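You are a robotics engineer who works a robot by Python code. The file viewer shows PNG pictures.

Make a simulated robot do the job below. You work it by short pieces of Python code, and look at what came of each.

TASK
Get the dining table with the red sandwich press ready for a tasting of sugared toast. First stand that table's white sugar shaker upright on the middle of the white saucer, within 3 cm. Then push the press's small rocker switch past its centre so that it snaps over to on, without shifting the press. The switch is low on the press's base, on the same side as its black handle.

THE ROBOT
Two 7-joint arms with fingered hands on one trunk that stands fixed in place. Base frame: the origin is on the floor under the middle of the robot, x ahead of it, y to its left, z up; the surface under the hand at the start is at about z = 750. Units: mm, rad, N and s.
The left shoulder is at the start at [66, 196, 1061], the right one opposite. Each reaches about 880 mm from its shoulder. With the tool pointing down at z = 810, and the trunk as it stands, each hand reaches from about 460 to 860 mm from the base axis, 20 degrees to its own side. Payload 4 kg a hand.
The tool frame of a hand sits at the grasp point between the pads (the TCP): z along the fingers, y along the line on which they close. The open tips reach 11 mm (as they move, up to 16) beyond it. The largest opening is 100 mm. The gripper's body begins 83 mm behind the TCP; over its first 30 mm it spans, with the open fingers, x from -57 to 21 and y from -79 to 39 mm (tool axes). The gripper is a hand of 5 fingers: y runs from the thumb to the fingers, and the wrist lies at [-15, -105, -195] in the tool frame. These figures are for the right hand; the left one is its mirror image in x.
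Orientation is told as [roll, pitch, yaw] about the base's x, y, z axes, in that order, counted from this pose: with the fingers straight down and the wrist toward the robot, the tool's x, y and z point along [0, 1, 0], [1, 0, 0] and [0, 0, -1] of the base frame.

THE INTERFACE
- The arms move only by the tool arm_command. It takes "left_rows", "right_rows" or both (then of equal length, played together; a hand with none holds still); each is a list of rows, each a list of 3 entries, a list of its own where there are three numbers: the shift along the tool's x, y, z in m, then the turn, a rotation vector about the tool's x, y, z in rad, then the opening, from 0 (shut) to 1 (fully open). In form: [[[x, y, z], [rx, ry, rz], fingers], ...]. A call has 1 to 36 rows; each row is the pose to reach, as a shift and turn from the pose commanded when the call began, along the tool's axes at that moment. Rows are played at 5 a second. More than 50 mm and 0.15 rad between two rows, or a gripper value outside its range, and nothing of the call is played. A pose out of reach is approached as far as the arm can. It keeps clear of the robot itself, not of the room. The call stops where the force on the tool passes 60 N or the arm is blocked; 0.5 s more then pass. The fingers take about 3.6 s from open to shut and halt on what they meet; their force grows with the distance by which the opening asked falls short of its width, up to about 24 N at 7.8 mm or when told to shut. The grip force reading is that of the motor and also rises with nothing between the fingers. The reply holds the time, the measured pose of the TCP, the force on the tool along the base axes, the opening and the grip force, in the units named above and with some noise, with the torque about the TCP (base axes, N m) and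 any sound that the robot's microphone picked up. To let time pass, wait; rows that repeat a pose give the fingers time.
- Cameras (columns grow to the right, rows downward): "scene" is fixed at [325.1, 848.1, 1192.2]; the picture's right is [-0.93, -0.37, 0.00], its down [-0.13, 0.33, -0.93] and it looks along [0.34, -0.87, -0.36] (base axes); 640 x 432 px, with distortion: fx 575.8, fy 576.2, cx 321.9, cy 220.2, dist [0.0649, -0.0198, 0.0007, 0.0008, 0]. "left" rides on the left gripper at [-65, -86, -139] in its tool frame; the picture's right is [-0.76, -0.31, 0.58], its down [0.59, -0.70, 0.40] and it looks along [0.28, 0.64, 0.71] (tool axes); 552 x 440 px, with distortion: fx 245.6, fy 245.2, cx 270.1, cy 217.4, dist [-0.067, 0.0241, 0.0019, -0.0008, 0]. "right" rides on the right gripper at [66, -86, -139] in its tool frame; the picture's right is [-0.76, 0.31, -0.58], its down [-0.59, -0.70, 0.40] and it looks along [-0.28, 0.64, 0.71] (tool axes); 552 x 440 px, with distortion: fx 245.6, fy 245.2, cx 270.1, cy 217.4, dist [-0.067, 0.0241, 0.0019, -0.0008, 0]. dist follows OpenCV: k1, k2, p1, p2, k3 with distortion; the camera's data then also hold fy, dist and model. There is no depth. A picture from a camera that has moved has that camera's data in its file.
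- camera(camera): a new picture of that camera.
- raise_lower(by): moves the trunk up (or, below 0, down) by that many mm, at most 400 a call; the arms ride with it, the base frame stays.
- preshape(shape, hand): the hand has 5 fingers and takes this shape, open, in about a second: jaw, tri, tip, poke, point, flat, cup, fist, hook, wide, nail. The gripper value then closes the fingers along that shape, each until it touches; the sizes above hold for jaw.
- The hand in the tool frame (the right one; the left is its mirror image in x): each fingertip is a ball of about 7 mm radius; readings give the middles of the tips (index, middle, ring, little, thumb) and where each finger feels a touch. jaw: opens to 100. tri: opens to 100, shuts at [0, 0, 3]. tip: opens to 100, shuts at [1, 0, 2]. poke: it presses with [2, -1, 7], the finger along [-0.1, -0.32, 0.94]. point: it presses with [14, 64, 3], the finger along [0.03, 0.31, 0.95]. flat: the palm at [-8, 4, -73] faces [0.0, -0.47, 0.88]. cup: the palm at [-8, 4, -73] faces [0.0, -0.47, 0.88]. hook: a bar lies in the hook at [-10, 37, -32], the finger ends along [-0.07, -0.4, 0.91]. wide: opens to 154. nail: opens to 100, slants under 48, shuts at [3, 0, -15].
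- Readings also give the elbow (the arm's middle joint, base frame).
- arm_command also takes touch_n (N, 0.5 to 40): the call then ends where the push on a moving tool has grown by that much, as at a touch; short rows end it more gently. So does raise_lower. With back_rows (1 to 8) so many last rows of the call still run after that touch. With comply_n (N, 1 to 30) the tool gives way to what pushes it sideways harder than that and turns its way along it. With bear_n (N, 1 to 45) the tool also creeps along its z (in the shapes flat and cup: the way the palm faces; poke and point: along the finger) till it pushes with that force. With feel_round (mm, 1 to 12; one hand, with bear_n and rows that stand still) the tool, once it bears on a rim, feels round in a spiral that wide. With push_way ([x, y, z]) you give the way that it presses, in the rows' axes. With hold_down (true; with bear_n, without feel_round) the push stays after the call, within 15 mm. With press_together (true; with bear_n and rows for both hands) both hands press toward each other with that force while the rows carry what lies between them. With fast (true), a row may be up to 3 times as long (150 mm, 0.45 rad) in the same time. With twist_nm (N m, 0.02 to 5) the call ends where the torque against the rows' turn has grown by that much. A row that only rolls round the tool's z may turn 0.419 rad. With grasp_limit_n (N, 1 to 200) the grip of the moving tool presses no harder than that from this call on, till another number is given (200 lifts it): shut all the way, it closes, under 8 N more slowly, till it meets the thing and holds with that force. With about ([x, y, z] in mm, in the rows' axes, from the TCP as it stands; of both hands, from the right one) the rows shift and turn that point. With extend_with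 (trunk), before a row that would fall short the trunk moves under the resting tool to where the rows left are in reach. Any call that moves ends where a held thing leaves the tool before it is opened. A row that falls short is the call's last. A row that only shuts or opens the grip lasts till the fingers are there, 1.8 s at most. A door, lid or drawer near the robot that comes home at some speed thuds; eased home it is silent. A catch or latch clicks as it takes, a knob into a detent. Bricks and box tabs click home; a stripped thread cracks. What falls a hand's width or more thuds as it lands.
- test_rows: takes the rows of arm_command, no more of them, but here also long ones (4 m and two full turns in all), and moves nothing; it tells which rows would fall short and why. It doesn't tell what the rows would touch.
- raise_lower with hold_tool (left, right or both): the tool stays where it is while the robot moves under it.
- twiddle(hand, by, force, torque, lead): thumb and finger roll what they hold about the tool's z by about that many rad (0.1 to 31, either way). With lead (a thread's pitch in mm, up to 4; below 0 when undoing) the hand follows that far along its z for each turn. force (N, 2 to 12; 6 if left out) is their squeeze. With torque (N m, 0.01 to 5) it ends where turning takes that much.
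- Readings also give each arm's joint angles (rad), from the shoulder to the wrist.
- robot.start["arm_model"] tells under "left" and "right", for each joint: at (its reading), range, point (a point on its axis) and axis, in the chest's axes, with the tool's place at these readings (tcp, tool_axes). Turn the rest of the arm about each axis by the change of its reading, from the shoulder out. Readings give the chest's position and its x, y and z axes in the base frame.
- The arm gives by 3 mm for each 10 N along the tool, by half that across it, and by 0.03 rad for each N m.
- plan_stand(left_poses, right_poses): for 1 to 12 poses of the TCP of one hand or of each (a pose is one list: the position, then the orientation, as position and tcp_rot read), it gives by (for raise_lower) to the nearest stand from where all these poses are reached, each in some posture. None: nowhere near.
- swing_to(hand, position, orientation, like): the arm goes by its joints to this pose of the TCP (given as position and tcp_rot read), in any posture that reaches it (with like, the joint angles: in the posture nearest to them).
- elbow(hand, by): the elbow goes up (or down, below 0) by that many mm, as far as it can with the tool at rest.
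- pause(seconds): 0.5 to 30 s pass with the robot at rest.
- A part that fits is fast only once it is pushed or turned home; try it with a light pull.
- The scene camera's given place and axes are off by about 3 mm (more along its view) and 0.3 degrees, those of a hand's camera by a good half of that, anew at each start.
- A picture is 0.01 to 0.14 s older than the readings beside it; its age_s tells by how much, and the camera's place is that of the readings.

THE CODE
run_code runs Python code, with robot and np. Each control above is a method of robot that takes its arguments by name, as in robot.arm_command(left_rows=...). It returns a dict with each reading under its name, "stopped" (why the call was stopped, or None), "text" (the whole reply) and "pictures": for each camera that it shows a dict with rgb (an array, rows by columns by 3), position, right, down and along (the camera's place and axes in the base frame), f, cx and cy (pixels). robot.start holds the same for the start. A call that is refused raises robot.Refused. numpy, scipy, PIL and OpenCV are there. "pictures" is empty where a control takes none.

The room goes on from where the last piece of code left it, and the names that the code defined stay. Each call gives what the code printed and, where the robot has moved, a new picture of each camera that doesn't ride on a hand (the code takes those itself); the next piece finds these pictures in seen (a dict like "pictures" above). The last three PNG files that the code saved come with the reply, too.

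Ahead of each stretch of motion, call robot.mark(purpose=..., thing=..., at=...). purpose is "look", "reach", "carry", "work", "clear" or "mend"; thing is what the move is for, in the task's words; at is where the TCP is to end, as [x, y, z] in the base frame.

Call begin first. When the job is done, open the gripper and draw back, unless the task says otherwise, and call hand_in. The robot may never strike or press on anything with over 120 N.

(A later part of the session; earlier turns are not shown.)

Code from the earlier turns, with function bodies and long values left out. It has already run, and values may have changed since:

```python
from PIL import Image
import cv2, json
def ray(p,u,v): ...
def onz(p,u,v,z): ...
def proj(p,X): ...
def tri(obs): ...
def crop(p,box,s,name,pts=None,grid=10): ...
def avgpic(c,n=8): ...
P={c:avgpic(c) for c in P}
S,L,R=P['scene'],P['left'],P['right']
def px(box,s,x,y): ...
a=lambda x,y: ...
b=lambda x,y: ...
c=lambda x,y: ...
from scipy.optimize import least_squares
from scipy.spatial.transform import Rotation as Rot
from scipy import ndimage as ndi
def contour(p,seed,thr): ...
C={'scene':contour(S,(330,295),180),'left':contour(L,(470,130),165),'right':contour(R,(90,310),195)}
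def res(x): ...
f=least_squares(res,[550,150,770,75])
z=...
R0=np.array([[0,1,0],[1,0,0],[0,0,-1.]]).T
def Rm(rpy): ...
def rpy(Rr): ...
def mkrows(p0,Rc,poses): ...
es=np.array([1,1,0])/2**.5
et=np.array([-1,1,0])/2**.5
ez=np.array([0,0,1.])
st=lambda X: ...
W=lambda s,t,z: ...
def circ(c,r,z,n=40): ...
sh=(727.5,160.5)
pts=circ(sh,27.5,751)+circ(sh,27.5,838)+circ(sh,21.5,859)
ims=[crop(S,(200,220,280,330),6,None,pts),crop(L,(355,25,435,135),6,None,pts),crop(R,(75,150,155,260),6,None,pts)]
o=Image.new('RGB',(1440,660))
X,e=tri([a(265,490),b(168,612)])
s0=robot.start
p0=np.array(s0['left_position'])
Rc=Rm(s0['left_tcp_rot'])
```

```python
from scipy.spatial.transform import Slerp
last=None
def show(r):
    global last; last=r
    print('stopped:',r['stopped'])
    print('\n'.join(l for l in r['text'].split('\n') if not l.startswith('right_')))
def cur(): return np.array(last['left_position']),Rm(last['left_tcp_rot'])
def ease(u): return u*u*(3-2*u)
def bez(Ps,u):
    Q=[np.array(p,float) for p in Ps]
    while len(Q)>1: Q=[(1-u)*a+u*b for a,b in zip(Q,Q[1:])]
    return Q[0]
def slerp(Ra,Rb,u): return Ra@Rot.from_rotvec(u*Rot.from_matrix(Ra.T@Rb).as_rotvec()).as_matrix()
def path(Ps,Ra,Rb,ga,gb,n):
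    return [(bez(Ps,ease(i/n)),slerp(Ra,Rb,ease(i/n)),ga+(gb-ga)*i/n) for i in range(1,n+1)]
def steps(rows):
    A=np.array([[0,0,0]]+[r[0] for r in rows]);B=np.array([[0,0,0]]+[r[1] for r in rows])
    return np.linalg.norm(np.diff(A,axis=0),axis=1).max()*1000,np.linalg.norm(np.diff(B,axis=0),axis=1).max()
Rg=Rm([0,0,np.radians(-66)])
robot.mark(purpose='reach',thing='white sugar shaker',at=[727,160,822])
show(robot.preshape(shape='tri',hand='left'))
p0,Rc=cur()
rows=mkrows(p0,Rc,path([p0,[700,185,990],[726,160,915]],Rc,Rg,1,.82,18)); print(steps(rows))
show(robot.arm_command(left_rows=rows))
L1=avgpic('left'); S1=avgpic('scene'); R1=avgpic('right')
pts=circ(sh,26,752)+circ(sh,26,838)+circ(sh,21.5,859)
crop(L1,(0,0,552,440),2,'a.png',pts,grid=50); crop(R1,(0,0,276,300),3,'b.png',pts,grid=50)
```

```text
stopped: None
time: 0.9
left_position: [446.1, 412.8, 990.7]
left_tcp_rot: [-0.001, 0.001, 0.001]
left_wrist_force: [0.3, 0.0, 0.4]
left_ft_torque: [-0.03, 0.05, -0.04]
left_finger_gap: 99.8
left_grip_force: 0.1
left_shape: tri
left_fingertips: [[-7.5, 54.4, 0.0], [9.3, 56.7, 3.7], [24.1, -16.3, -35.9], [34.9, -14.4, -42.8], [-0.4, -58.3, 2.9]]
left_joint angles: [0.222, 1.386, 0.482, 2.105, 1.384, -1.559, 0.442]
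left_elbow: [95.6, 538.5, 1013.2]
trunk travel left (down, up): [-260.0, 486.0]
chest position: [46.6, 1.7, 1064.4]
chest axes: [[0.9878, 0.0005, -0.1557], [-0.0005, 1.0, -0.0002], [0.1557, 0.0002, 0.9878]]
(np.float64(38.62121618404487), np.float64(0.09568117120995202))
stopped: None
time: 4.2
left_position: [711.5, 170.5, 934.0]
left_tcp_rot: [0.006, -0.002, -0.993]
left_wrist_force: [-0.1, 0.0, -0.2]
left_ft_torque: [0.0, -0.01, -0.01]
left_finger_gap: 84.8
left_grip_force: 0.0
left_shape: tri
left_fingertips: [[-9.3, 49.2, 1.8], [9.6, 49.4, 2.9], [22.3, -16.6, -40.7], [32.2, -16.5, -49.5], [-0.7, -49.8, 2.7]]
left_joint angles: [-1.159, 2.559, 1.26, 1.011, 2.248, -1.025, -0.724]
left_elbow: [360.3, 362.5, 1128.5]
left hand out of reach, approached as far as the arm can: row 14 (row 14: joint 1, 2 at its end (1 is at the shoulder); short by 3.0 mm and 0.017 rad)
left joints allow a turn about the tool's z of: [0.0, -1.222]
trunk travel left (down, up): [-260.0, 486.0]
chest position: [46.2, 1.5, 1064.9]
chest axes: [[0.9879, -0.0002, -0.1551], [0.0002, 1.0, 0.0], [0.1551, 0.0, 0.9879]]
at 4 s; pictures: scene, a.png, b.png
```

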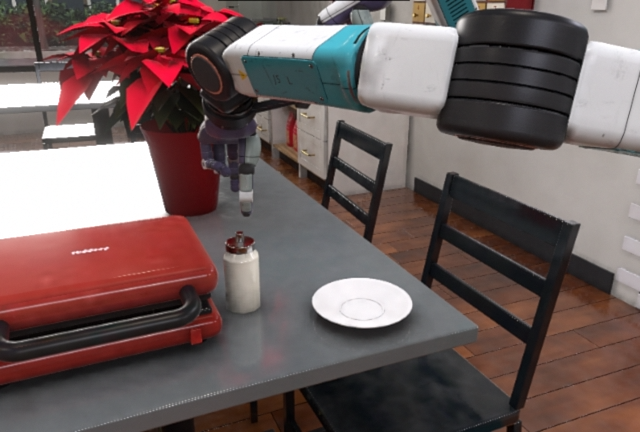

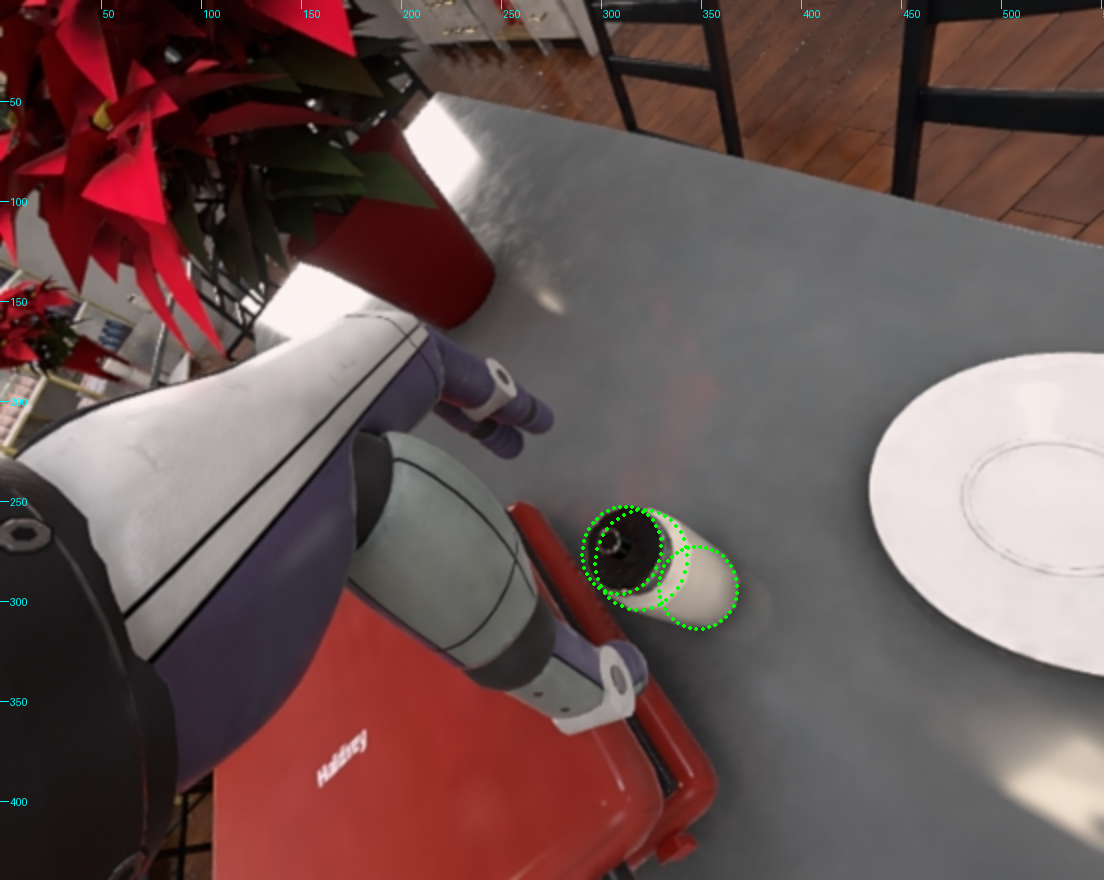

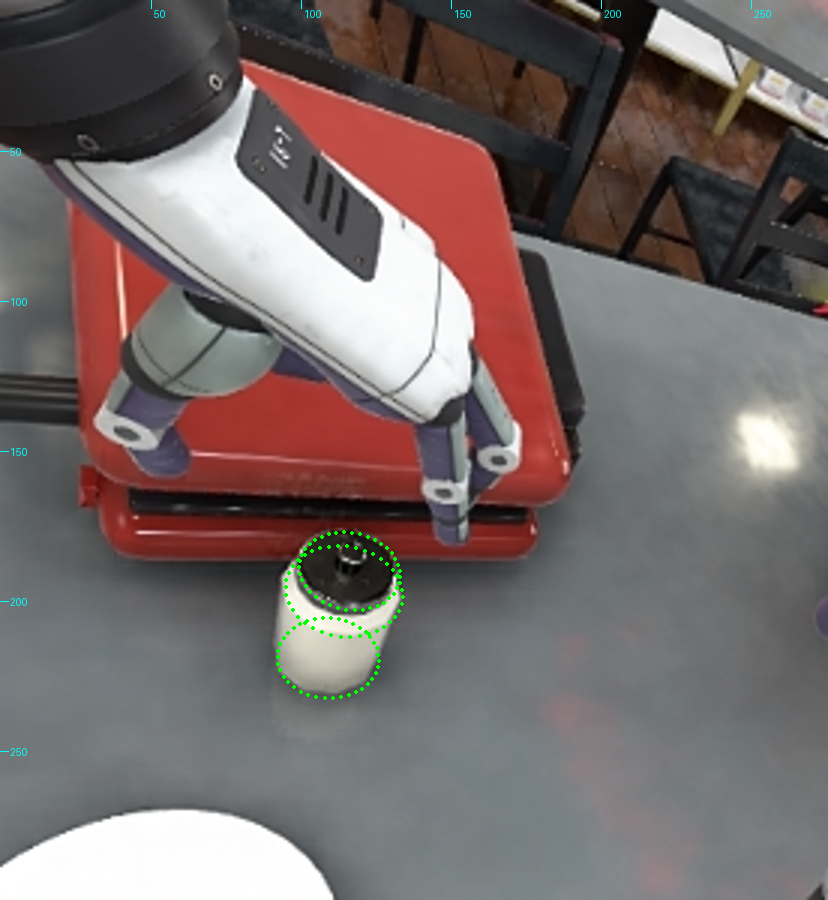

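```python
M=robot.start['arm_model']['left']
def fk(q,chest=None,allp=False):
    T=np.eye(4);pts=[]
    for i in range(7):
        ax=np.array(M['axis'][i]);pt=np.array(M['point'][i]);ax=ax/np.linalg.norm(ax)
        pts.append(T[:3,:3]@pt+T[:3,3])
        A=np.eye(4);A[:3,:3]=Rot.from_rotvec(ax*(q[i]-M['at'][i])).as_matrix();A[:3,3]=pt-A[:3,:3]@pt
        T=T@A
    cp,ca=chest or (np.array(last['chest position']),np.array(last['chest axes']).T)
    p=cp+ca@(T[:3,:3]@M['tcp']+T[:3,3]);Rr=ca@T[:3,:3]@np.array(M['tool_axes']).T
    if allp: return p,Rr,[cp+ca@x for x in pts]
    return p,Rr
lo,hi=np.array(M['range']).T
def ik(p,Rr,q0,chest=None,w=.3):
    q0=np.clip(q0,lo+1e-3,hi-1e-3)
    def f(q):
        a,b=fk(q,chest); return np.r_[a-p,200*Rot.from_matrix(Rr.T@b).as_rotvec(),w*(q-q0)]
    s=least_squares(f,q0,bounds=(lo,hi)); return s.x,np.linalg.norm(s.fun[:6])
q=np.array(last['left_joint angles']); o=fk(q,allp=True); print(o[0],rpy(o[1]),np.round(o[2]))
p0,Rc=cur()
for yaw in [-50,-57,-62,-66]:
    Rg=Rm([0,0,np.radians(yaw)])
    print(yaw,[ (np.round(x[0],2),round(x[1],1)) for x in [ik(np.array([726,160,z]),Rg,q) for z in (890,822)]])
    r=robot.test_rows(left_rows=mkrows(p0,Rc,path([p0,[726,160,915],[726,160,900],[726,160,822]],Rc,Rg,.82,.82,10)))
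    print(r['text'])
crop(S1,(180,110,290,270),6,'a.png'); crop(L1,(200,160,420,440),4,'b.png')
```

```text
[710.35352103 172.0892291  935.2252757 ] [ 0.00416314 -0.00158233 -0.99385732] [[  66.  126. 1062.]
 [  66.  197. 1062.]
 [ 149.  254. 1084.]
 [ 361.  362. 1130.]
 [ 466.  350. 1136.]
 [ 665.  268. 1130.]
 [ 683.  241. 1086.]]
-50 [(array([-1.15,  2.57,  1.11,  1.1 ,  2.26, -0.8 , -0.59]), np.float64(9.1)), (array([-1.15,  2.57,  0.91,  1.19,  2.41, -0.57, -0.69]), np.float64(21.2))]
left hand would fall short: row 2, 3, 4, 5, 6, 7, 8, 9, 10 (row 2: joint 1, 2 at its end (1 is at the shoulder); short by 6.0 mm and 0.0 rad; another posture of the arm reaches the last pose; with extend_with the robot looks for a place from which the rows are in reach)
left fingertips at the last pose, as now bent (base frame): [[752.0, 117.0, 820.0], [766.0, 128.0, 819.0], [734.0, 188.0, 863.0], [743.0, 194.0, 871.0], [695.0, 199.0, 820.0]]
-57 [(array([-1.15,  2.57,  1.09,  1.08,  2.36, -0.83, -0.77]), np.float64(15.2)), (array([-1.15,  2.57,  0.9 ,  1.17,  2.53, -0.61, -0.89]), np.float64(27.1))]
left hand would fall short: row 2, 3, 4, 5, 6, 7, 8, 9, 10 (row 2: joint 1, 2 at its end (1 is at the shoulder); short by 7.0 mm and 0.0 rad; another posture of the arm reaches the last pose; with extend_with the robot looks for a place from which the rows are in reach)
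left fingertips at the last pose, as now bent (base frame): [[747.0, 115.0, 821.0], [762.0, 124.0, 819.0], [738.0, 187.0, 863.0], [747.0, 192.0, 871.0], [700.0, 203.0, 820.0]]
-62 [(array([-1.15,  2.57,  1.09,  1.06,  2.42, -0.86, -0.89]), np.float64(20.0)), (array([-1.15,  2.57,  0.89,  1.15,  2.59, -0.65, -1.01]), np.float64(31.8))]
left hand would fall short: row 2, 3, 4, 5, 6, 7, 8, 9, 10 (row 2: joint 1, 2 at its end (1 is at the shoulder); short by 7.0 mm and 0.017 rad; another posture of the arm reaches the last pose; with extend_with the robot looks for a place from which the rows are in reach)
left fingertips at the last pose, as now bent (base frame): [[743.0, 113.0, 821.0], [759.0, 121.0, 819.0], [740.0, 186.0, 863.0], [749.0, 190.0, 871.0], [704.0, 205.0, 820.0]]
-66 [(array([-1.15,  2.57,  1.08,  1.05,  2.46, -0.88, -0.98]), np.float64(24.1)), (array([-1.15,  2.57,  0.89,  1.14,  2.63, -0.68, -1.11]), np.float64(35.7))]
left hand would fall short: row 2, 3, 4, 5, 6, 7, 8, 9, 10 (row 2: joint 1, 2 at its end (1 is at the shoulder); short by 7.0 mm and 0.017 rad; another posture of the arm reaches the last pose; with extend_with the robot looks for a place from which the rows are in reach)
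left fingertips at the last pose, as now bent (base frame): [[739.0, 112.0, 821.0], [756.0, 119.0, 819.0], [742.0, 186.0, 863.0], [751.0, 189.0, 871.0], [707.0, 206.0, 820.0]]
at 4 s; pictures: scene, a.png, b.png
```

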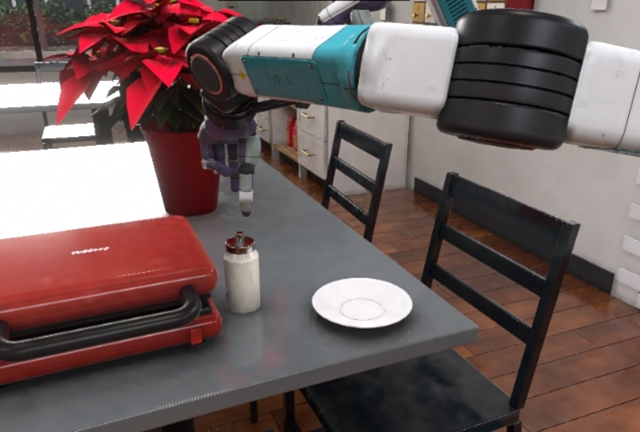

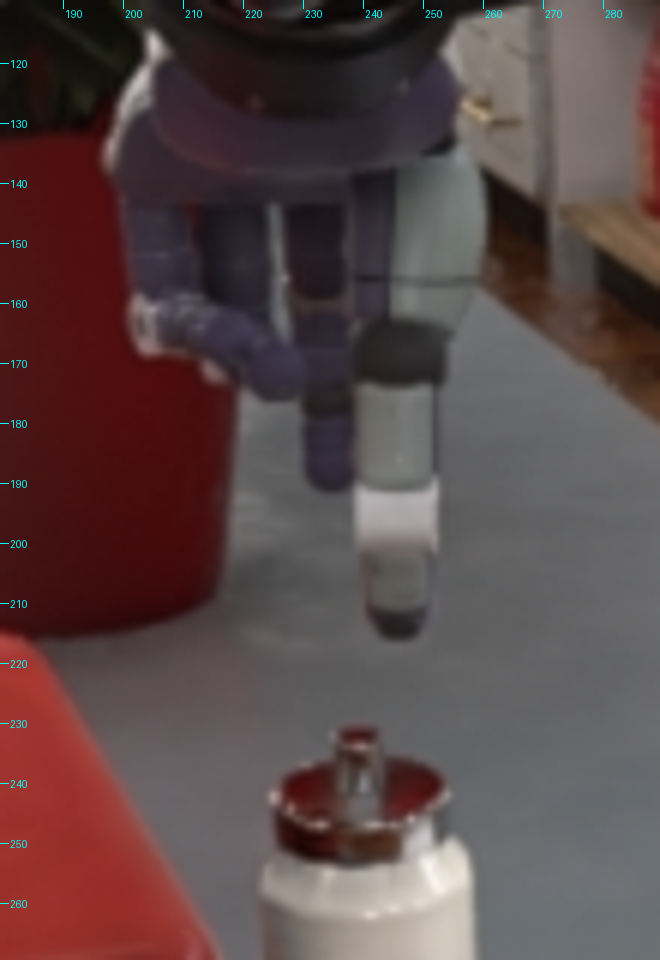

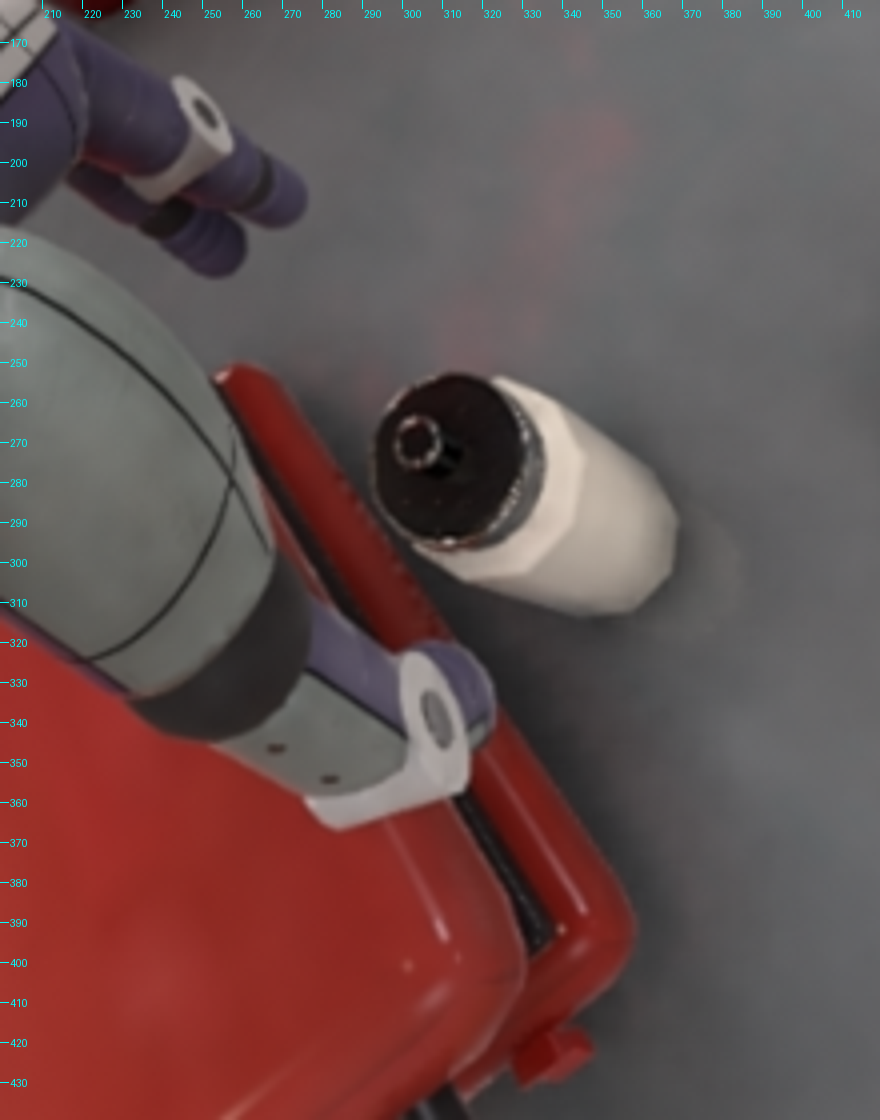

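```python
for x in [760,780,790,800,820,840,860,880,900,940,980]:
    r=robot.plan_stand(left_poses=[[x,160,825,0,0,-1.05]])
    print(x,r['text'])
print(r.keys())
p0,Rc=cur()
def totool(p,u,v,y):
    o,d=ray(p,u,v); o=Rc.T@(o-p0); d=Rc.T@d; return np.round(o+d*(y-o[1])/d[1],1)
print('tips px',proj(S1,[p0+Rc@np.array(t) for t in last['left_fingertips']]))
for y in (0,15,30): print(y,'ring pip',totool(S1,215,172.5,y),'little pip outer',totool(S1,200.5,164,y),'little pip bottom',totool(S1,204,168,y))
print('spout',tri([a(626,87),c(751,380),(L1,)+px((200,160),4,418,441)]))
print('cap',tri([a(630,155),c(736,412),(L1,)+px((200,160),4,449,459)]))
C1=contour(L1,(470,240),165)
for z in (768,772,776):
    pts=np.array([onz(L1,u,v,z)[:2] for u,v in C1])
    g=least_squares(lambda x:np.hypot(*(pts-x[:2]).T)-x[2],[550,150,75]); print(z,g.x,np.std(g.fun))
for z in (840,850,860): print('lid side',st(onz(L1,*px((200,160),4,490,860),z)),st(onz(L1,*px((200,160),4,260,525),z)))
print('base side',st(onz(L1,*px((200,160),4,600,860),780)),st(onz(L1,*px((200,160),4,300,415),780)))
```

```text
760 by: -200.0
780 by: None
790 by: None
800 by: None
820 by: None
840 by: None
860 by: None
880 by: None
900 by: None
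940 by: None
980 by: None
dict_keys(['stopped', 'text', 'by', 'pictures'])
tips px [[248.06425867 186.39609578]
 [235.30671754 187.7446102 ]
 [227.28457925 172.10839951]
 [219.451314   166.11854129]
 [247.71099728 209.50003201]]
0 ring pip [ 38.4   0.  -36.2] little pip outer [ 56.9   0.  -49.1] little pip bottom [ 52.7   0.  -43.3]
15 ring pip [ 38.2  15.  -31.9] little pip outer [ 57.1  15.  -45. ] little pip bottom [ 52.8  15.  -39.1]
30 ring pip [ 38.   30.  -27.6] little pip outer [ 57.3  30.  -41. ] little pip bottom [ 52.9  30.  -34.9]
spout (array([727.29913606, 161.50119154, 873.67719785]), [1.1, 1.3, 2.2])
cap (array([726.7797636 , 162.54987444, 858.89761051]), [1.0, 1.7, 2.5])
768 [549.35157928 111.10357043  75.92917389] 0.12443253500850027
772 [550.15326293 112.36737154  74.93370783] 0.12280116778452838
776 [550.95494659 113.63117265  73.93824177] 0.12116980056055532
lid side [ 679.6 -331.7  840. ] [ 687.3 -436.3  840. ]
lid side [ 675.2 -329.7  850. ] [ 682.6 -429.8  850. ]
lid side [ 670.9 -327.7  860. ] [ 677.9 -423.3  860. ]
base side [ 678.8 -326.8  780. ] [ 678.6 -497.1  780. ]
at 4 s; pictures: scene
```

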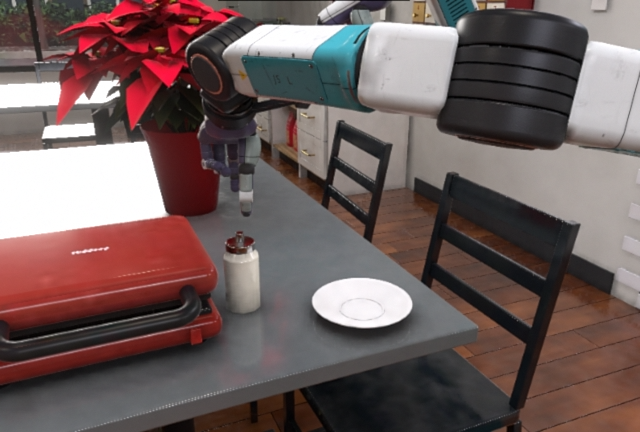

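```python
for z in [1000,825,650]:
    print(z,[(x,robot.plan_stand(left_poses=[[x,160,z,0,0,-1.05]])['by']) for x in range(710,800,6)])
q=np.array(last['left_joint angles'])
qo=np.array([1.9,.4,-1.9,.8,2.3,-.8,-.8])
for x in (726,735,745,755): print(x,[np.round(v,2) for v in ik(np.array([x,160,825]),Rm([0,0,-1.05]),qo)])
# lean about tool x (towards the thumb) and tool y (away from press)
for yaw in (-25,-35,-45,-55):
  for ax in (0,15,30):
    out=[]
    for ay in (0,5,10,15):
        Rg=Rm([0,0,np.radians(yaw)])@Rot.from_euler('XY',[-ax,ay],degrees=True).as_matrix()
        out.append(round(ik(np.array([727,161,828]),Rg,q)[1],1))
    print(yaw,ax,out,np.round(Rg[:,2],2))
```

```text
1000 [(710, 0.0), (716, 0.0), (722, None), (728, None), (734, None), (740, None), (746, None), (752, None), (758, None), (764, None), (770, None), (776, None), (782, None), (788, None), (794, None)]
825 [(710, -200.0), (716, -200.0), (722, -200.0), (728, -200.0), (734, -200.0), (740, -200.0), (746, -200.0), (752, -200.0), (758, -200.0), (764, -200.0), (770, -200.0), (776, -200.0), (782, None), (788, None), (794, None)]
650 [(710, -200.0), (716, -200.0), (722, -200.0), (728, -200.0), (734, -200.0), (740, -200.0), (746, -200.0), (752, -200.0), (758, -200.0), (764, -200.0), (770, -200.0), (776, -200.0), (782, -200.0), (788, -200.0), (794, -200.0)]
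726 [array([ 1.79,  0.49, -1.91,  0.86,  2.33, -0.93, -0.93]), np.float64(0.0)]
735 [array([ 1.77,  0.45, -1.89,  0.77,  2.35, -0.96, -0.97]), np.float64(0.0)]
745 [array([ 1.75,  0.4 , -1.87,  0.66,  2.36, -1.01, -1.01]), np.float64(0.0)]
755 [array([ 1.73,  0.33, -1.85,  0.51,  2.38, -1.07, -1.07]), np.float64(0.0)]
-25 0 [np.float64(7.9), np.float64(8.7), np.float64(10.5), np.float64(13.2)] [ 0.11  0.23 -0.97]
-25 15 [np.float64(0.0), np.float64(0.0), np.float64(0.0), np.float64(0.0)] [ 0.34  0.13 -0.93]
-25 30 [np.float64(0.0), np.float64(0.0), np.float64(4.7), np.float64(14.2)] [ 0.55  0.03 -0.84]
-35 0 [np.float64(10.8), np.float64(8.7), np.float64(7.6), np.float64(7.5)] [ 0.15  0.21 -0.97]
-35 15 [np.float64(0.0), np.float64(0.0), np.float64(0.0), np.float64(0.0)] [ 0.35  0.07 -0.93]
-35 30 [np.float64(0.0), np.float64(0.0), np.float64(0.0), np.float64(0.0)] [ 0.54 -0.07 -0.84]
-45 0 [np.float64(16.4), np.float64(11.7), np.float64(7.8), np.float64(4.8)] [ 0.18  0.18 -0.97]
-45 15 [np.float64(1.8), np.float64(0.0), np.float64(0.0), np.float64(0.0)] [ 0.36  0.01 -0.93]
-45 30 [np.float64(35.3), np.float64(0.0), np.float64(0.0), np.float64(0.0)] [ 0.52 -0.16 -0.84]
-55 0 [np.float64(24.3), np.float64(17.4), np.float64(11.2), np.float64(5.6)] [ 0.21  0.15 -0.97]
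-55 15 [np.float64(17.4), np.float64(8.5), np.float64(0.5), np.float64(0.0)] [ 0.36 -0.06 -0.93]
-55 30 [np.float64(50.6), np.float64(43.4), np.float64(37.3), np.float64(0.0)] [ 0.49 -0.25 -0.84]
at 4 s; pictures: scene
```

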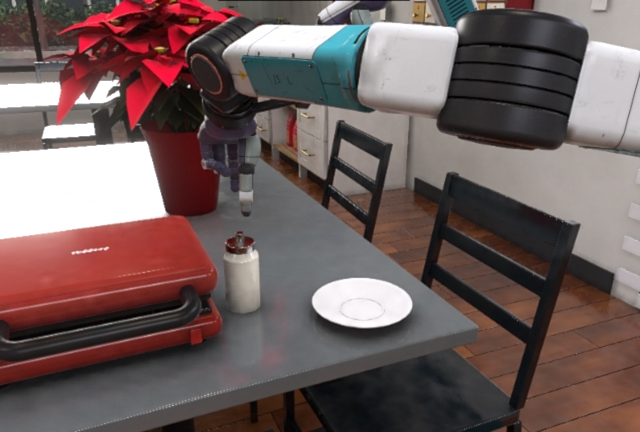

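```python
def plane(p,a1,a2):
    o,d1=ray(p,*a1);_,d2=ray(p,*a2);n=np.cross(d1,d2);return o,n/np.linalg.norm(n)
def hit(p,uv,pl):
    o,d=ray(p,*uv);return o+d*((pl[0]-o)@pl[1])/(d@pl[1])
pl=plane(L1,(451.5,97),(458,2))
for uv in [(427,276),(452,174)]:
    X=hit(S,uv,pl);print('chair1 far post',np.round(X),st(X))
zt=X[2]
X=onz(S,573,223,zt);print('near post top',np.round(X),st(X))
X,e=tri([(R,415,397),(S,341,121)]);print('chair2?',X,e)
print(onz(S,341,121,zt),onz(R,415,397,zt))
print(last['right_elbow'],last['right_position'],last['right_joint angles'])
cp,ca=np.array(last['chest position']),np.array(last['chest axes']).T
for dx,dz,dp in [(20,-60,.05),(25,-80,.08),(35,-110,.1),(35,-110,.2),(45,-140,.15)]:
    ch=(cp+[dx,0,dz],Rot.from_euler('y',dp).as_matrix()@ca)
    for yaw,ay in [(-57,0),(-57,6),(-62,6)]:
        Rg=Rm([0,0,np.radians(yaw)])@Rot.from_euler('XY',[0,ay],degrees=True).as_matrix()
        print(dx,dz,dp,yaw,ay,[round(ik(np.array([727,161,z]),Rg,q,ch)[1],1) for z in (895,828)])
```

```text
chair1 far post [ 551. -407.  571.] [ 101.4 -677.2  571.4]
chair1 far post [ 521. -470.  812.] [  36.3 -700.5  812.1]
near post top [ 265. -231.  812.] [  23.8 -351.2  812.1]
chair2? [ 701.5564951  -357.97663893  959.95810599] [54.8, 54.8]
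[ 976.03998876 -968.91184728  812.14230066] [ 726.42498692 -675.01559563  812.14230066]
[412.0, -207.3, 1054.0] [629.1, -0.5, 1081.4] [1.63, 0.091, -0.703, 1.435, 0.62, -2.011, 0.764]
20 -60 0.05 -57 0 [np.float64(0.0), np.float64(0.0)]
20 -60 0.05 -57 6 [np.float64(0.0), np.float64(0.0)]
20 -60 0.05 -62 6 [np.float64(0.0), np.float64(0.0)]
25 -80 0.08 -57 0 [np.float64(0.0), np.float64(0.0)]
25 -80 0.08 -57 6 [np.float64(0.0), np.float64(0.0)]
25 -80 0.08 -62 6 [np.float64(0.0), np.float64(0.0)]
35 -110 0.1 -57 0 [np.float64(0.0), np.float64(0.0)]
35 -110 0.1 -57 6 [np.float64(0.0), np.float64(0.0)]
35 -110 0.1 -62 6 [np.float64(0.0), np.float64(0.0)]
35 -110 0.2 -57 0 [np.float64(0.0), np.float64(0.0)]
35 -110 0.2 -57 6 [np.float64(0.0), np.float64(0.0)]
35 -110 0.2 -62 6 [np.float64(0.0), np.float64(0.0)]
45 -140 0.15 -57 0 [np.float64(0.0), np.float64(0.0)]
45 -140 0.15 -57 6 [np.float64(0.0), np.float64(0.0)]
45 -140 0.15 -62 6 [np.float64(0.0), np.float64(0.0)]
at 4 s; pictures: none, as the robot has not moved
```

```python
robot.mark(purpose='reach',thing='white sugar shaker',at=[727,161,828])
r=robot.raise_lower(by=-90,hold_tool='left'); last=r; print(r['stopped']); print(r['text'])
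p0,Rc=cur(); q=np.array(last['left_joint angles'])
for yaw,ay in [(-57,0),(-60,5),(-64,5)]:
    Rg=Rm([0,0,np.radians(yaw)])@Rot.from_euler('XY',[0,ay],degrees=True).as_matrix()
    ps=path([p0,[727,161,925],[727,161,905],[727,161,890],[727,161,828]],Rc,Rg,.82,.78,10)+path([[727,161,828],[727,161,880],[552,114,890],[552,114,835]],Rg,Rg,.5,.5,14)
    print(yaw,ay,robot.test_rows(left_rows=mkrows(p0,Rc,ps))['text'])
```

```text
None
time: 6.3
left_position: [711.6, 170.5, 933.7]
left_tcp_rot: [0.006, -0.001, -0.991]
left_wrist_force: [0.4, -1.2, 1.1]
left_ft_torque: [-0.01, 0.01, 0.02]
left_finger_gap: 85.5
left_grip_force: 0.1
left_shape: tri
left_fingertips: [[-9.3, 49.2, 1.8], [9.7, 49.6, 4.0], [22.3, -16.6, -40.7], [32.2, -16.5, -49.5], [-0.7, -49.8, 2.7]]
left_joint angles: [-0.911, 2.52, 1.292, 1.08, 2.232, -1.148, -0.616]
left_elbow: [367.7, 369.4, 1081.3]
right_position: [628.4, 0.8, 992.2]
right_tcp_rot: [-0.001, -0.001, 0.001]
right_wrist_force: [0.3, 0.0, -0.4]
right_ft_torque: [0.02, 0.03, 0.0]
right_finger_gap: 99.8
right_grip_force: 0.1
right_shape: jaw
right_fingertips: [[5.8, 55.0, -0.1], [-10.7, 57.2, 4.2], [-27.5, 57.3, 0.0], [-42.8, 53.7, -20.9], [0.5, -57.4, 3.0]]
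right_joint angles: [1.78, 0.183, -0.824, 1.548, 0.798, -2.012, 0.916]
right_elbow: [432.7, -233.8, 980.3]
trunk travel left (down, up): [-170.0, 576.0]
chest position: [74.3, -0.2, 973.7]
chest axes: [[0.9689, -0.0002, -0.2476], [0.0002, 1.0, -0.0001], [0.2476, 0.0001, 0.9689]]
-57 0 every row is in reach
left fingertips at the last pose, as now bent (base frame): [[570.0, 69.0, 834.0], [586.0, 78.0, 831.0], [562.0, 142.0, 876.0], [571.0, 146.0, 884.0], [524.0, 157.0, 832.0]]
-60 5 every row is in reach
left fingertips at the last pose, as now bent (base frame): [[568.0, 68.0, 833.0], [584.0, 76.0, 832.0], [560.0, 139.0, 878.0], [568.0, 143.0, 887.0], [527.0, 158.0, 832.0]]
-64 5 every row is in reach
left fingertips at the last pose, as now bent (base frame): [[565.0, 67.0, 833.0], [582.0, 74.0, 832.0], [561.0, 139.0, 878.0], [570.0, 142.0, 887.0], [530.0, 160.0, 832.0]]
at 6 s; pictures: scene
```

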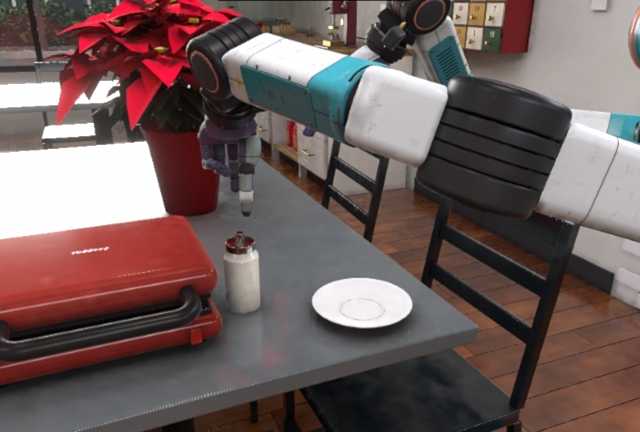

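```python
print('cap by L1',onz(L1,*px((200,160),4,449,459),859),onz(L1,*px((200,160),4,418,441),873.7))
G=np.array([727.0,160.8,827.5])
Rg=Rm([0,0,np.radians(-61)])@Rot.from_euler('XY',[0,4],degrees=True).as_matrix()
p0,Rc=cur()
n=12
ps=[(bez([p0,G+[0,0,92],G+[0,0,75],G+[0,0,50],G],i/n),slerp(Rc,Rg,min(1,i/6)),.84 if i<2 else .76) for i in range(1,n+1)]
for p_,_,_ in ps: print(np.round(p_,1))
show(robot.arm_command(left_rows=mkrows(p0,Rc,ps),touch_n=4))
L2=avgpic('left',4); S2=avgpic('scene',4); R2=avgpic('right',4)
crop(L2,(170,130,430,400),3,'a.png',grid=20); crop(S2,(160,160,310,330),5,'b.png'); crop(R2,(0,40,240,260),4,'c.png',grid=20)
```

```text
cap by L1 [724.99798802 160.7393391  859.        ] [725.62301524 159.92456337 873.7       ]
[716.1 167.6 928.8]
[719.6 165.5 923.7]
[722.1 163.9 918.1]
[724.  162.7 912. ]
[725.2 161.9 905.3]
[726.  161.4 897.8]
[726.5 161.1 889.4]
[726.8 160.9 879.9]
[726.9 160.8 869.1]
[727.  160.8 857. ]
[727.  160.8 843.2]
[727.  160.8 827.5]
stopped: None
time: 11.8
left_position: [724.0, 162.7, 827.0]
left_tcp_rot: [0.068, -0.003, -1.067]
left_wrist_force: [-0.9, -0.2, 0.2]
left_ft_torque: [0.01, 0.01, -0.02]
left_finger_gap: 72.8
left_grip_force: 0.1
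left_shape: tri
left_fingertips: [[-8.8, 44.8, 2.6], [8.6, 45.3, 4.4], [22.3, -16.6, -40.7], [32.2, -16.5, -49.5], [0.2, -46.0, 2.3]]
left_joint angles: [-1.068, 2.512, 1.264, 1.15, 2.182, -0.955, -0.735]
left_elbow: [381.0, 376.8, 1033.1]
left joints allow a turn about the tool's z of: [0.175, -1.396]
trunk travel left (down, up): [-170.0, 576.0]
chest position: [74.3, 0.3, 974.7]
chest axes: [[0.969, 0.0015, -0.2471], [-0.0016, 1.0, -0.0002], [0.2471, 0.0006, 0.969]]
at 12 s; pictures: scene, a.png, b.png, c.png
```

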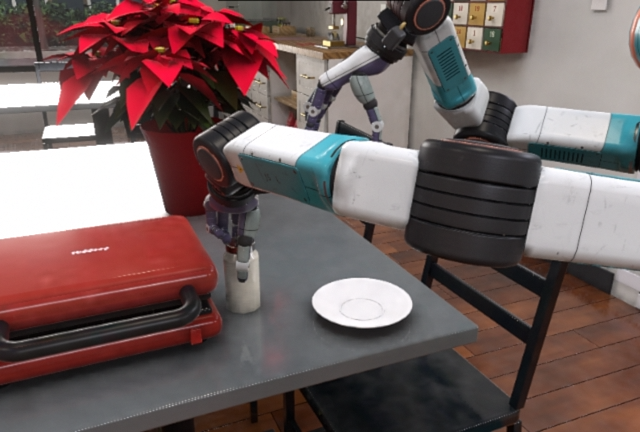

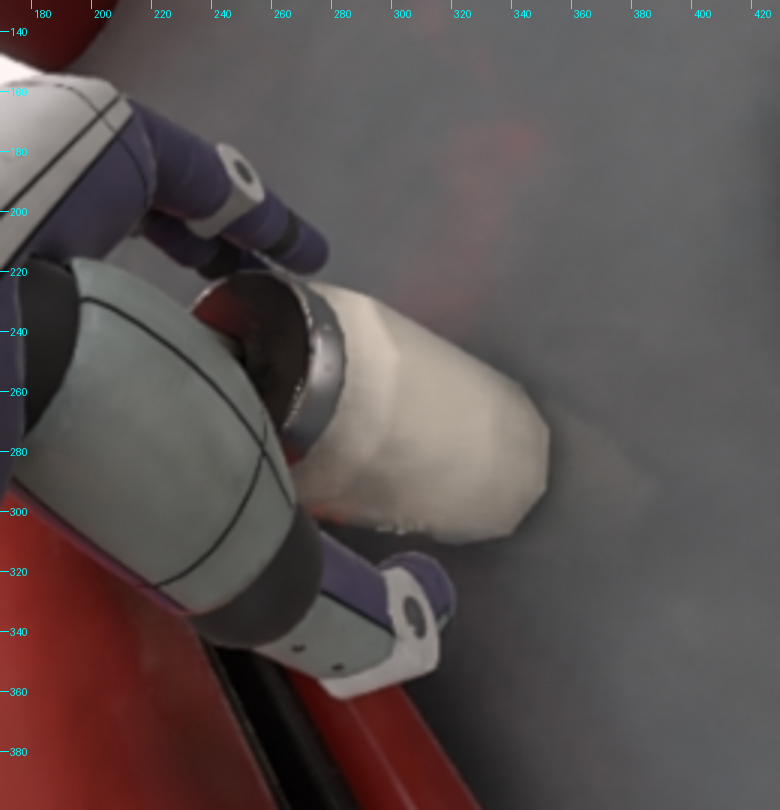

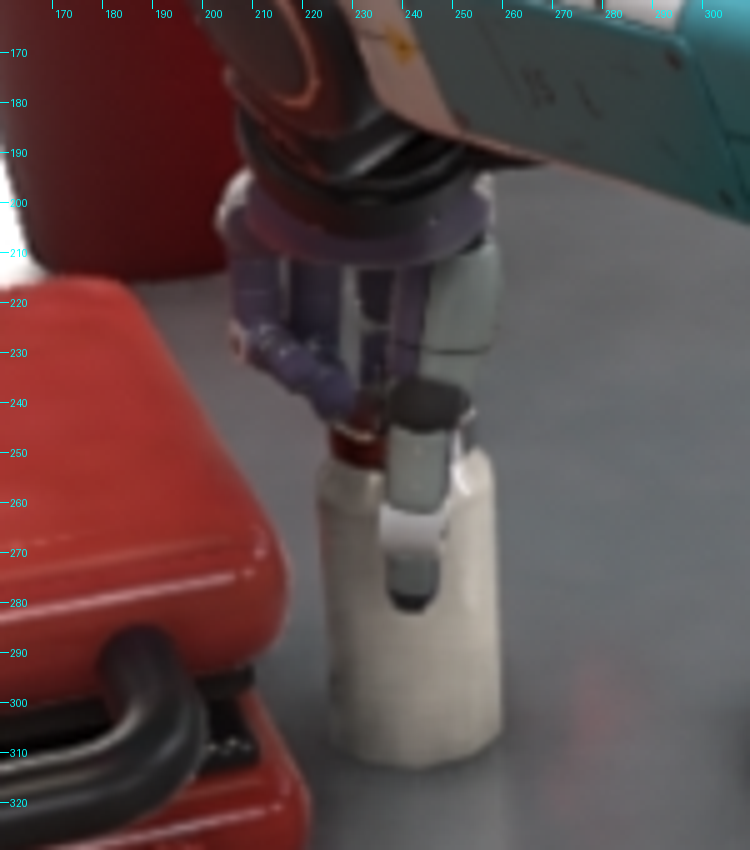

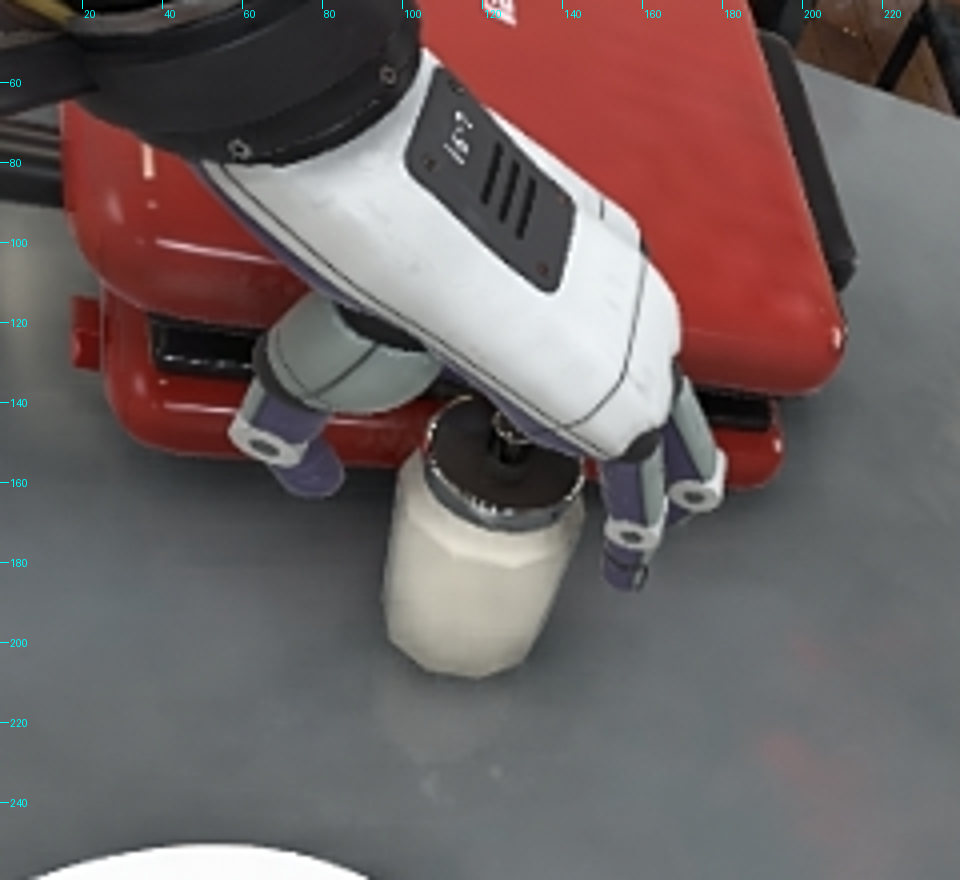

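```python
rows=[[[0.0004,0.002,0.0005],[0,0,0],.68],[[0.0006,0.003,0.001],[0,0,0],.6],[[0.0006,0.003,0.001],[0,0,0],.3]]
show(robot.arm_command(left_rows=rows,grasp_limit_n=15))
L2=avgpic('left',4); S2=avgpic('scene',4); R2=avgpic('right',4)
sh=(726.3,160.5); pts=circ(sh,26,752)+circ(sh,26,838)+circ(sh,21.5,859)
crop(L2,(170,130,430,400),3,'a.png',pts,grid=20); crop(S2,(160,160,310,330),5,'b.png'); crop(R2,(0,40,240,260),4,'c.png',grid=20)
```

```text
stopped: None
time: 13.7
left_position: [728.6, 158.7, 826.7]
left_tcp_rot: [0.067, -0.003, -1.067]
left_wrist_force: [0.3, -1.1, 0.4]
left_ft_torque: [0.01, -0.03, 0.02]
left_finger_gap: 45.4
left_grip_force: 14.7
left_shape: tri
left_fingertips: [[-9.3, 28.8, 3.4], [8.8, 28.7, 4.2], [22.8, -19.4, -47.7], [31.1, -17.6, -56.3], [0.0, -33.3, 3.0]]
left_touch: [[-8.2, 24.9, 4.0], [8.1, 24.0, 4.4], -, -, [-1.5, -27.6, 2.4]]
left_joint angles: [-1.075, 2.525, 1.267, 1.129, 2.187, -0.958, -0.742]
left_elbow: [384.9, 369.3, 1032.1]
left joints allow a turn about the tool's z of: [0.175, -1.396]
trunk travel left (down, up): [-170.0, 576.0]
chest position: [75.2, 0.5, 974.7]
chest axes: [[0.9688, 0.0003, -0.2478], [-0.0003, 1.0, 0.0], [0.2478, 0.0001, 0.9688]]
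at 14 s; pictures: scene, a.png, b.png, c.png
```

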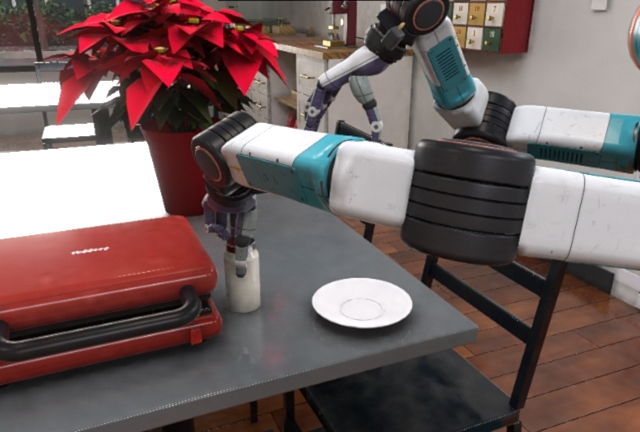

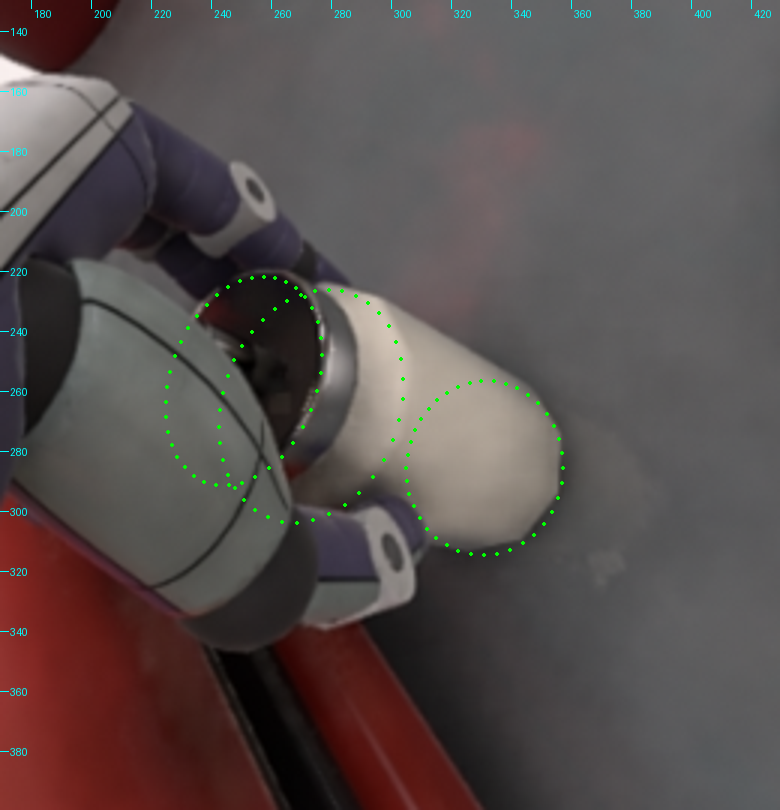

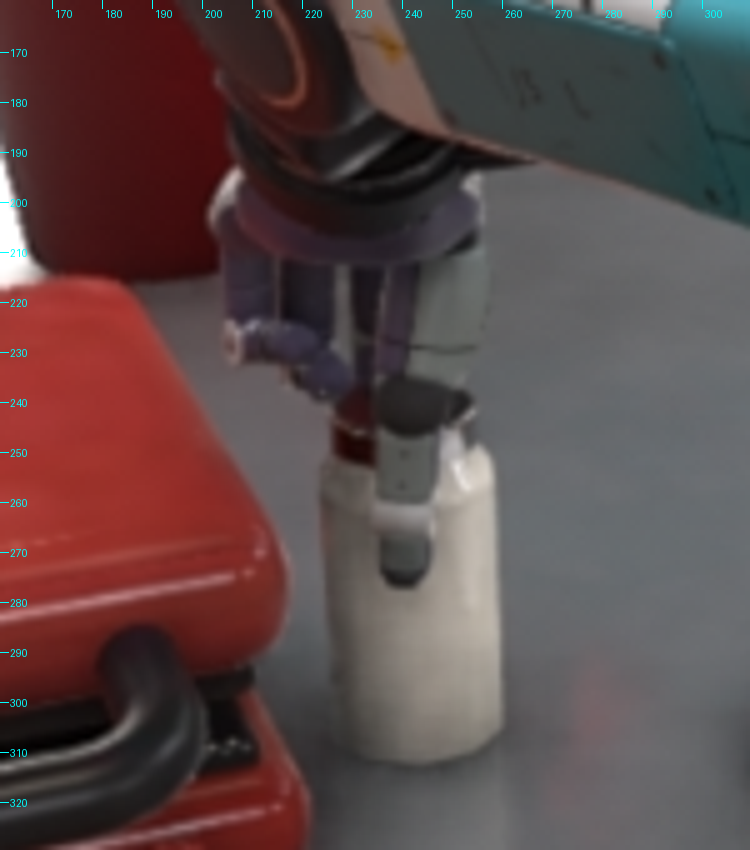

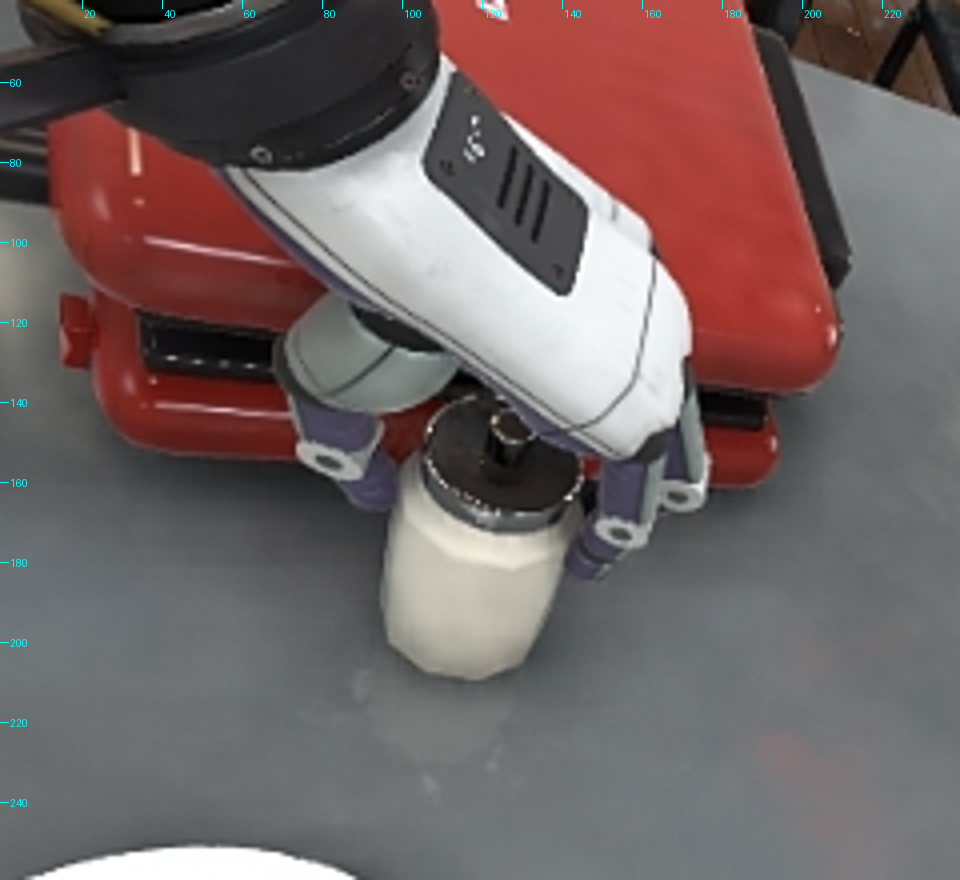

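```python
Lg=L2; Pg,Rgr=cur()
robot.mark(purpose='carry',thing='white sugar shaker',at=[552.5,112.5,832])
p0,Rc=cur()
ps=path([p0,p0+[-3,-3,55],[640,135,900],[552.5,112.5,900],[552.5,112.5,848]],Rc,Rc,.3,.3,16)
rows=mkrows(p0,Rc,ps); print(steps(rows))
show(robot.arm_command(left_rows=rows))
L3=avgpic('left',4); S3=avgpic('scene',4); R3=avgpic('right',4)
p0,Rc=cur()
pts0=np.array(circ(sh,26,752)+circ(sh,26,838)+circ(sh,21.5,859))
pts=list((pts0-Pg)@Rgr@Rc.T+p0)+circ((551,113.5),75,772)
crop(L3,(170,130,470,420),3,'a.png',pts,grid=20); crop(S3,(280,180,440,340),5,'b.png',pts); crop(R3,(0,200,240,440),4,'c.png',pts,grid=20)
```

```text
(np.float64(25.23442765228056), np.float64(0.0))
stopped: None
time: 17.4
left_position: [552.0, 112.2, 849.6]
left_tcp_rot: [0.067, -0.004, -1.067]
left_wrist_force: [-0.7, -0.4, -3.0]
left_ft_torque: [-0.02, -0.01, 0.01]
left_finger_gap: 44.2
left_grip_force: 15.0
left_shape: tri
left_fingertips: [[-9.3, 28.8, 3.4], [8.8, 28.7, 4.2], [22.8, -20.0, -55.1], [31.8, -16.7, -62.7], [0.0, -33.3, 3.0]]
left_touch: [[-9.5, 24.8, 4.1], [7.8, 24.5, 4.3], -, -, [-1.1, -28.2, 3.4]]
left_joint angles: [-0.761, 2.239, 1.096, 1.972, 1.885, -0.775, -0.129]
left_elbow: [299.4, 450.7, 1082.8]
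left joints allow a turn about the tool's z of: [1.396, -1.745]
trunk travel left (down, up): [-170.0, 576.0]
chest position: [75.3, 0.5, 974.4]
chest axes: [[0.9687, -0.0002, -0.2481], [0.0002, 1.0, -0.0001], [0.2481, 0.0001, 0.9687]]
at 17 s; pictures: scene, a.png, b.png, c.png
```

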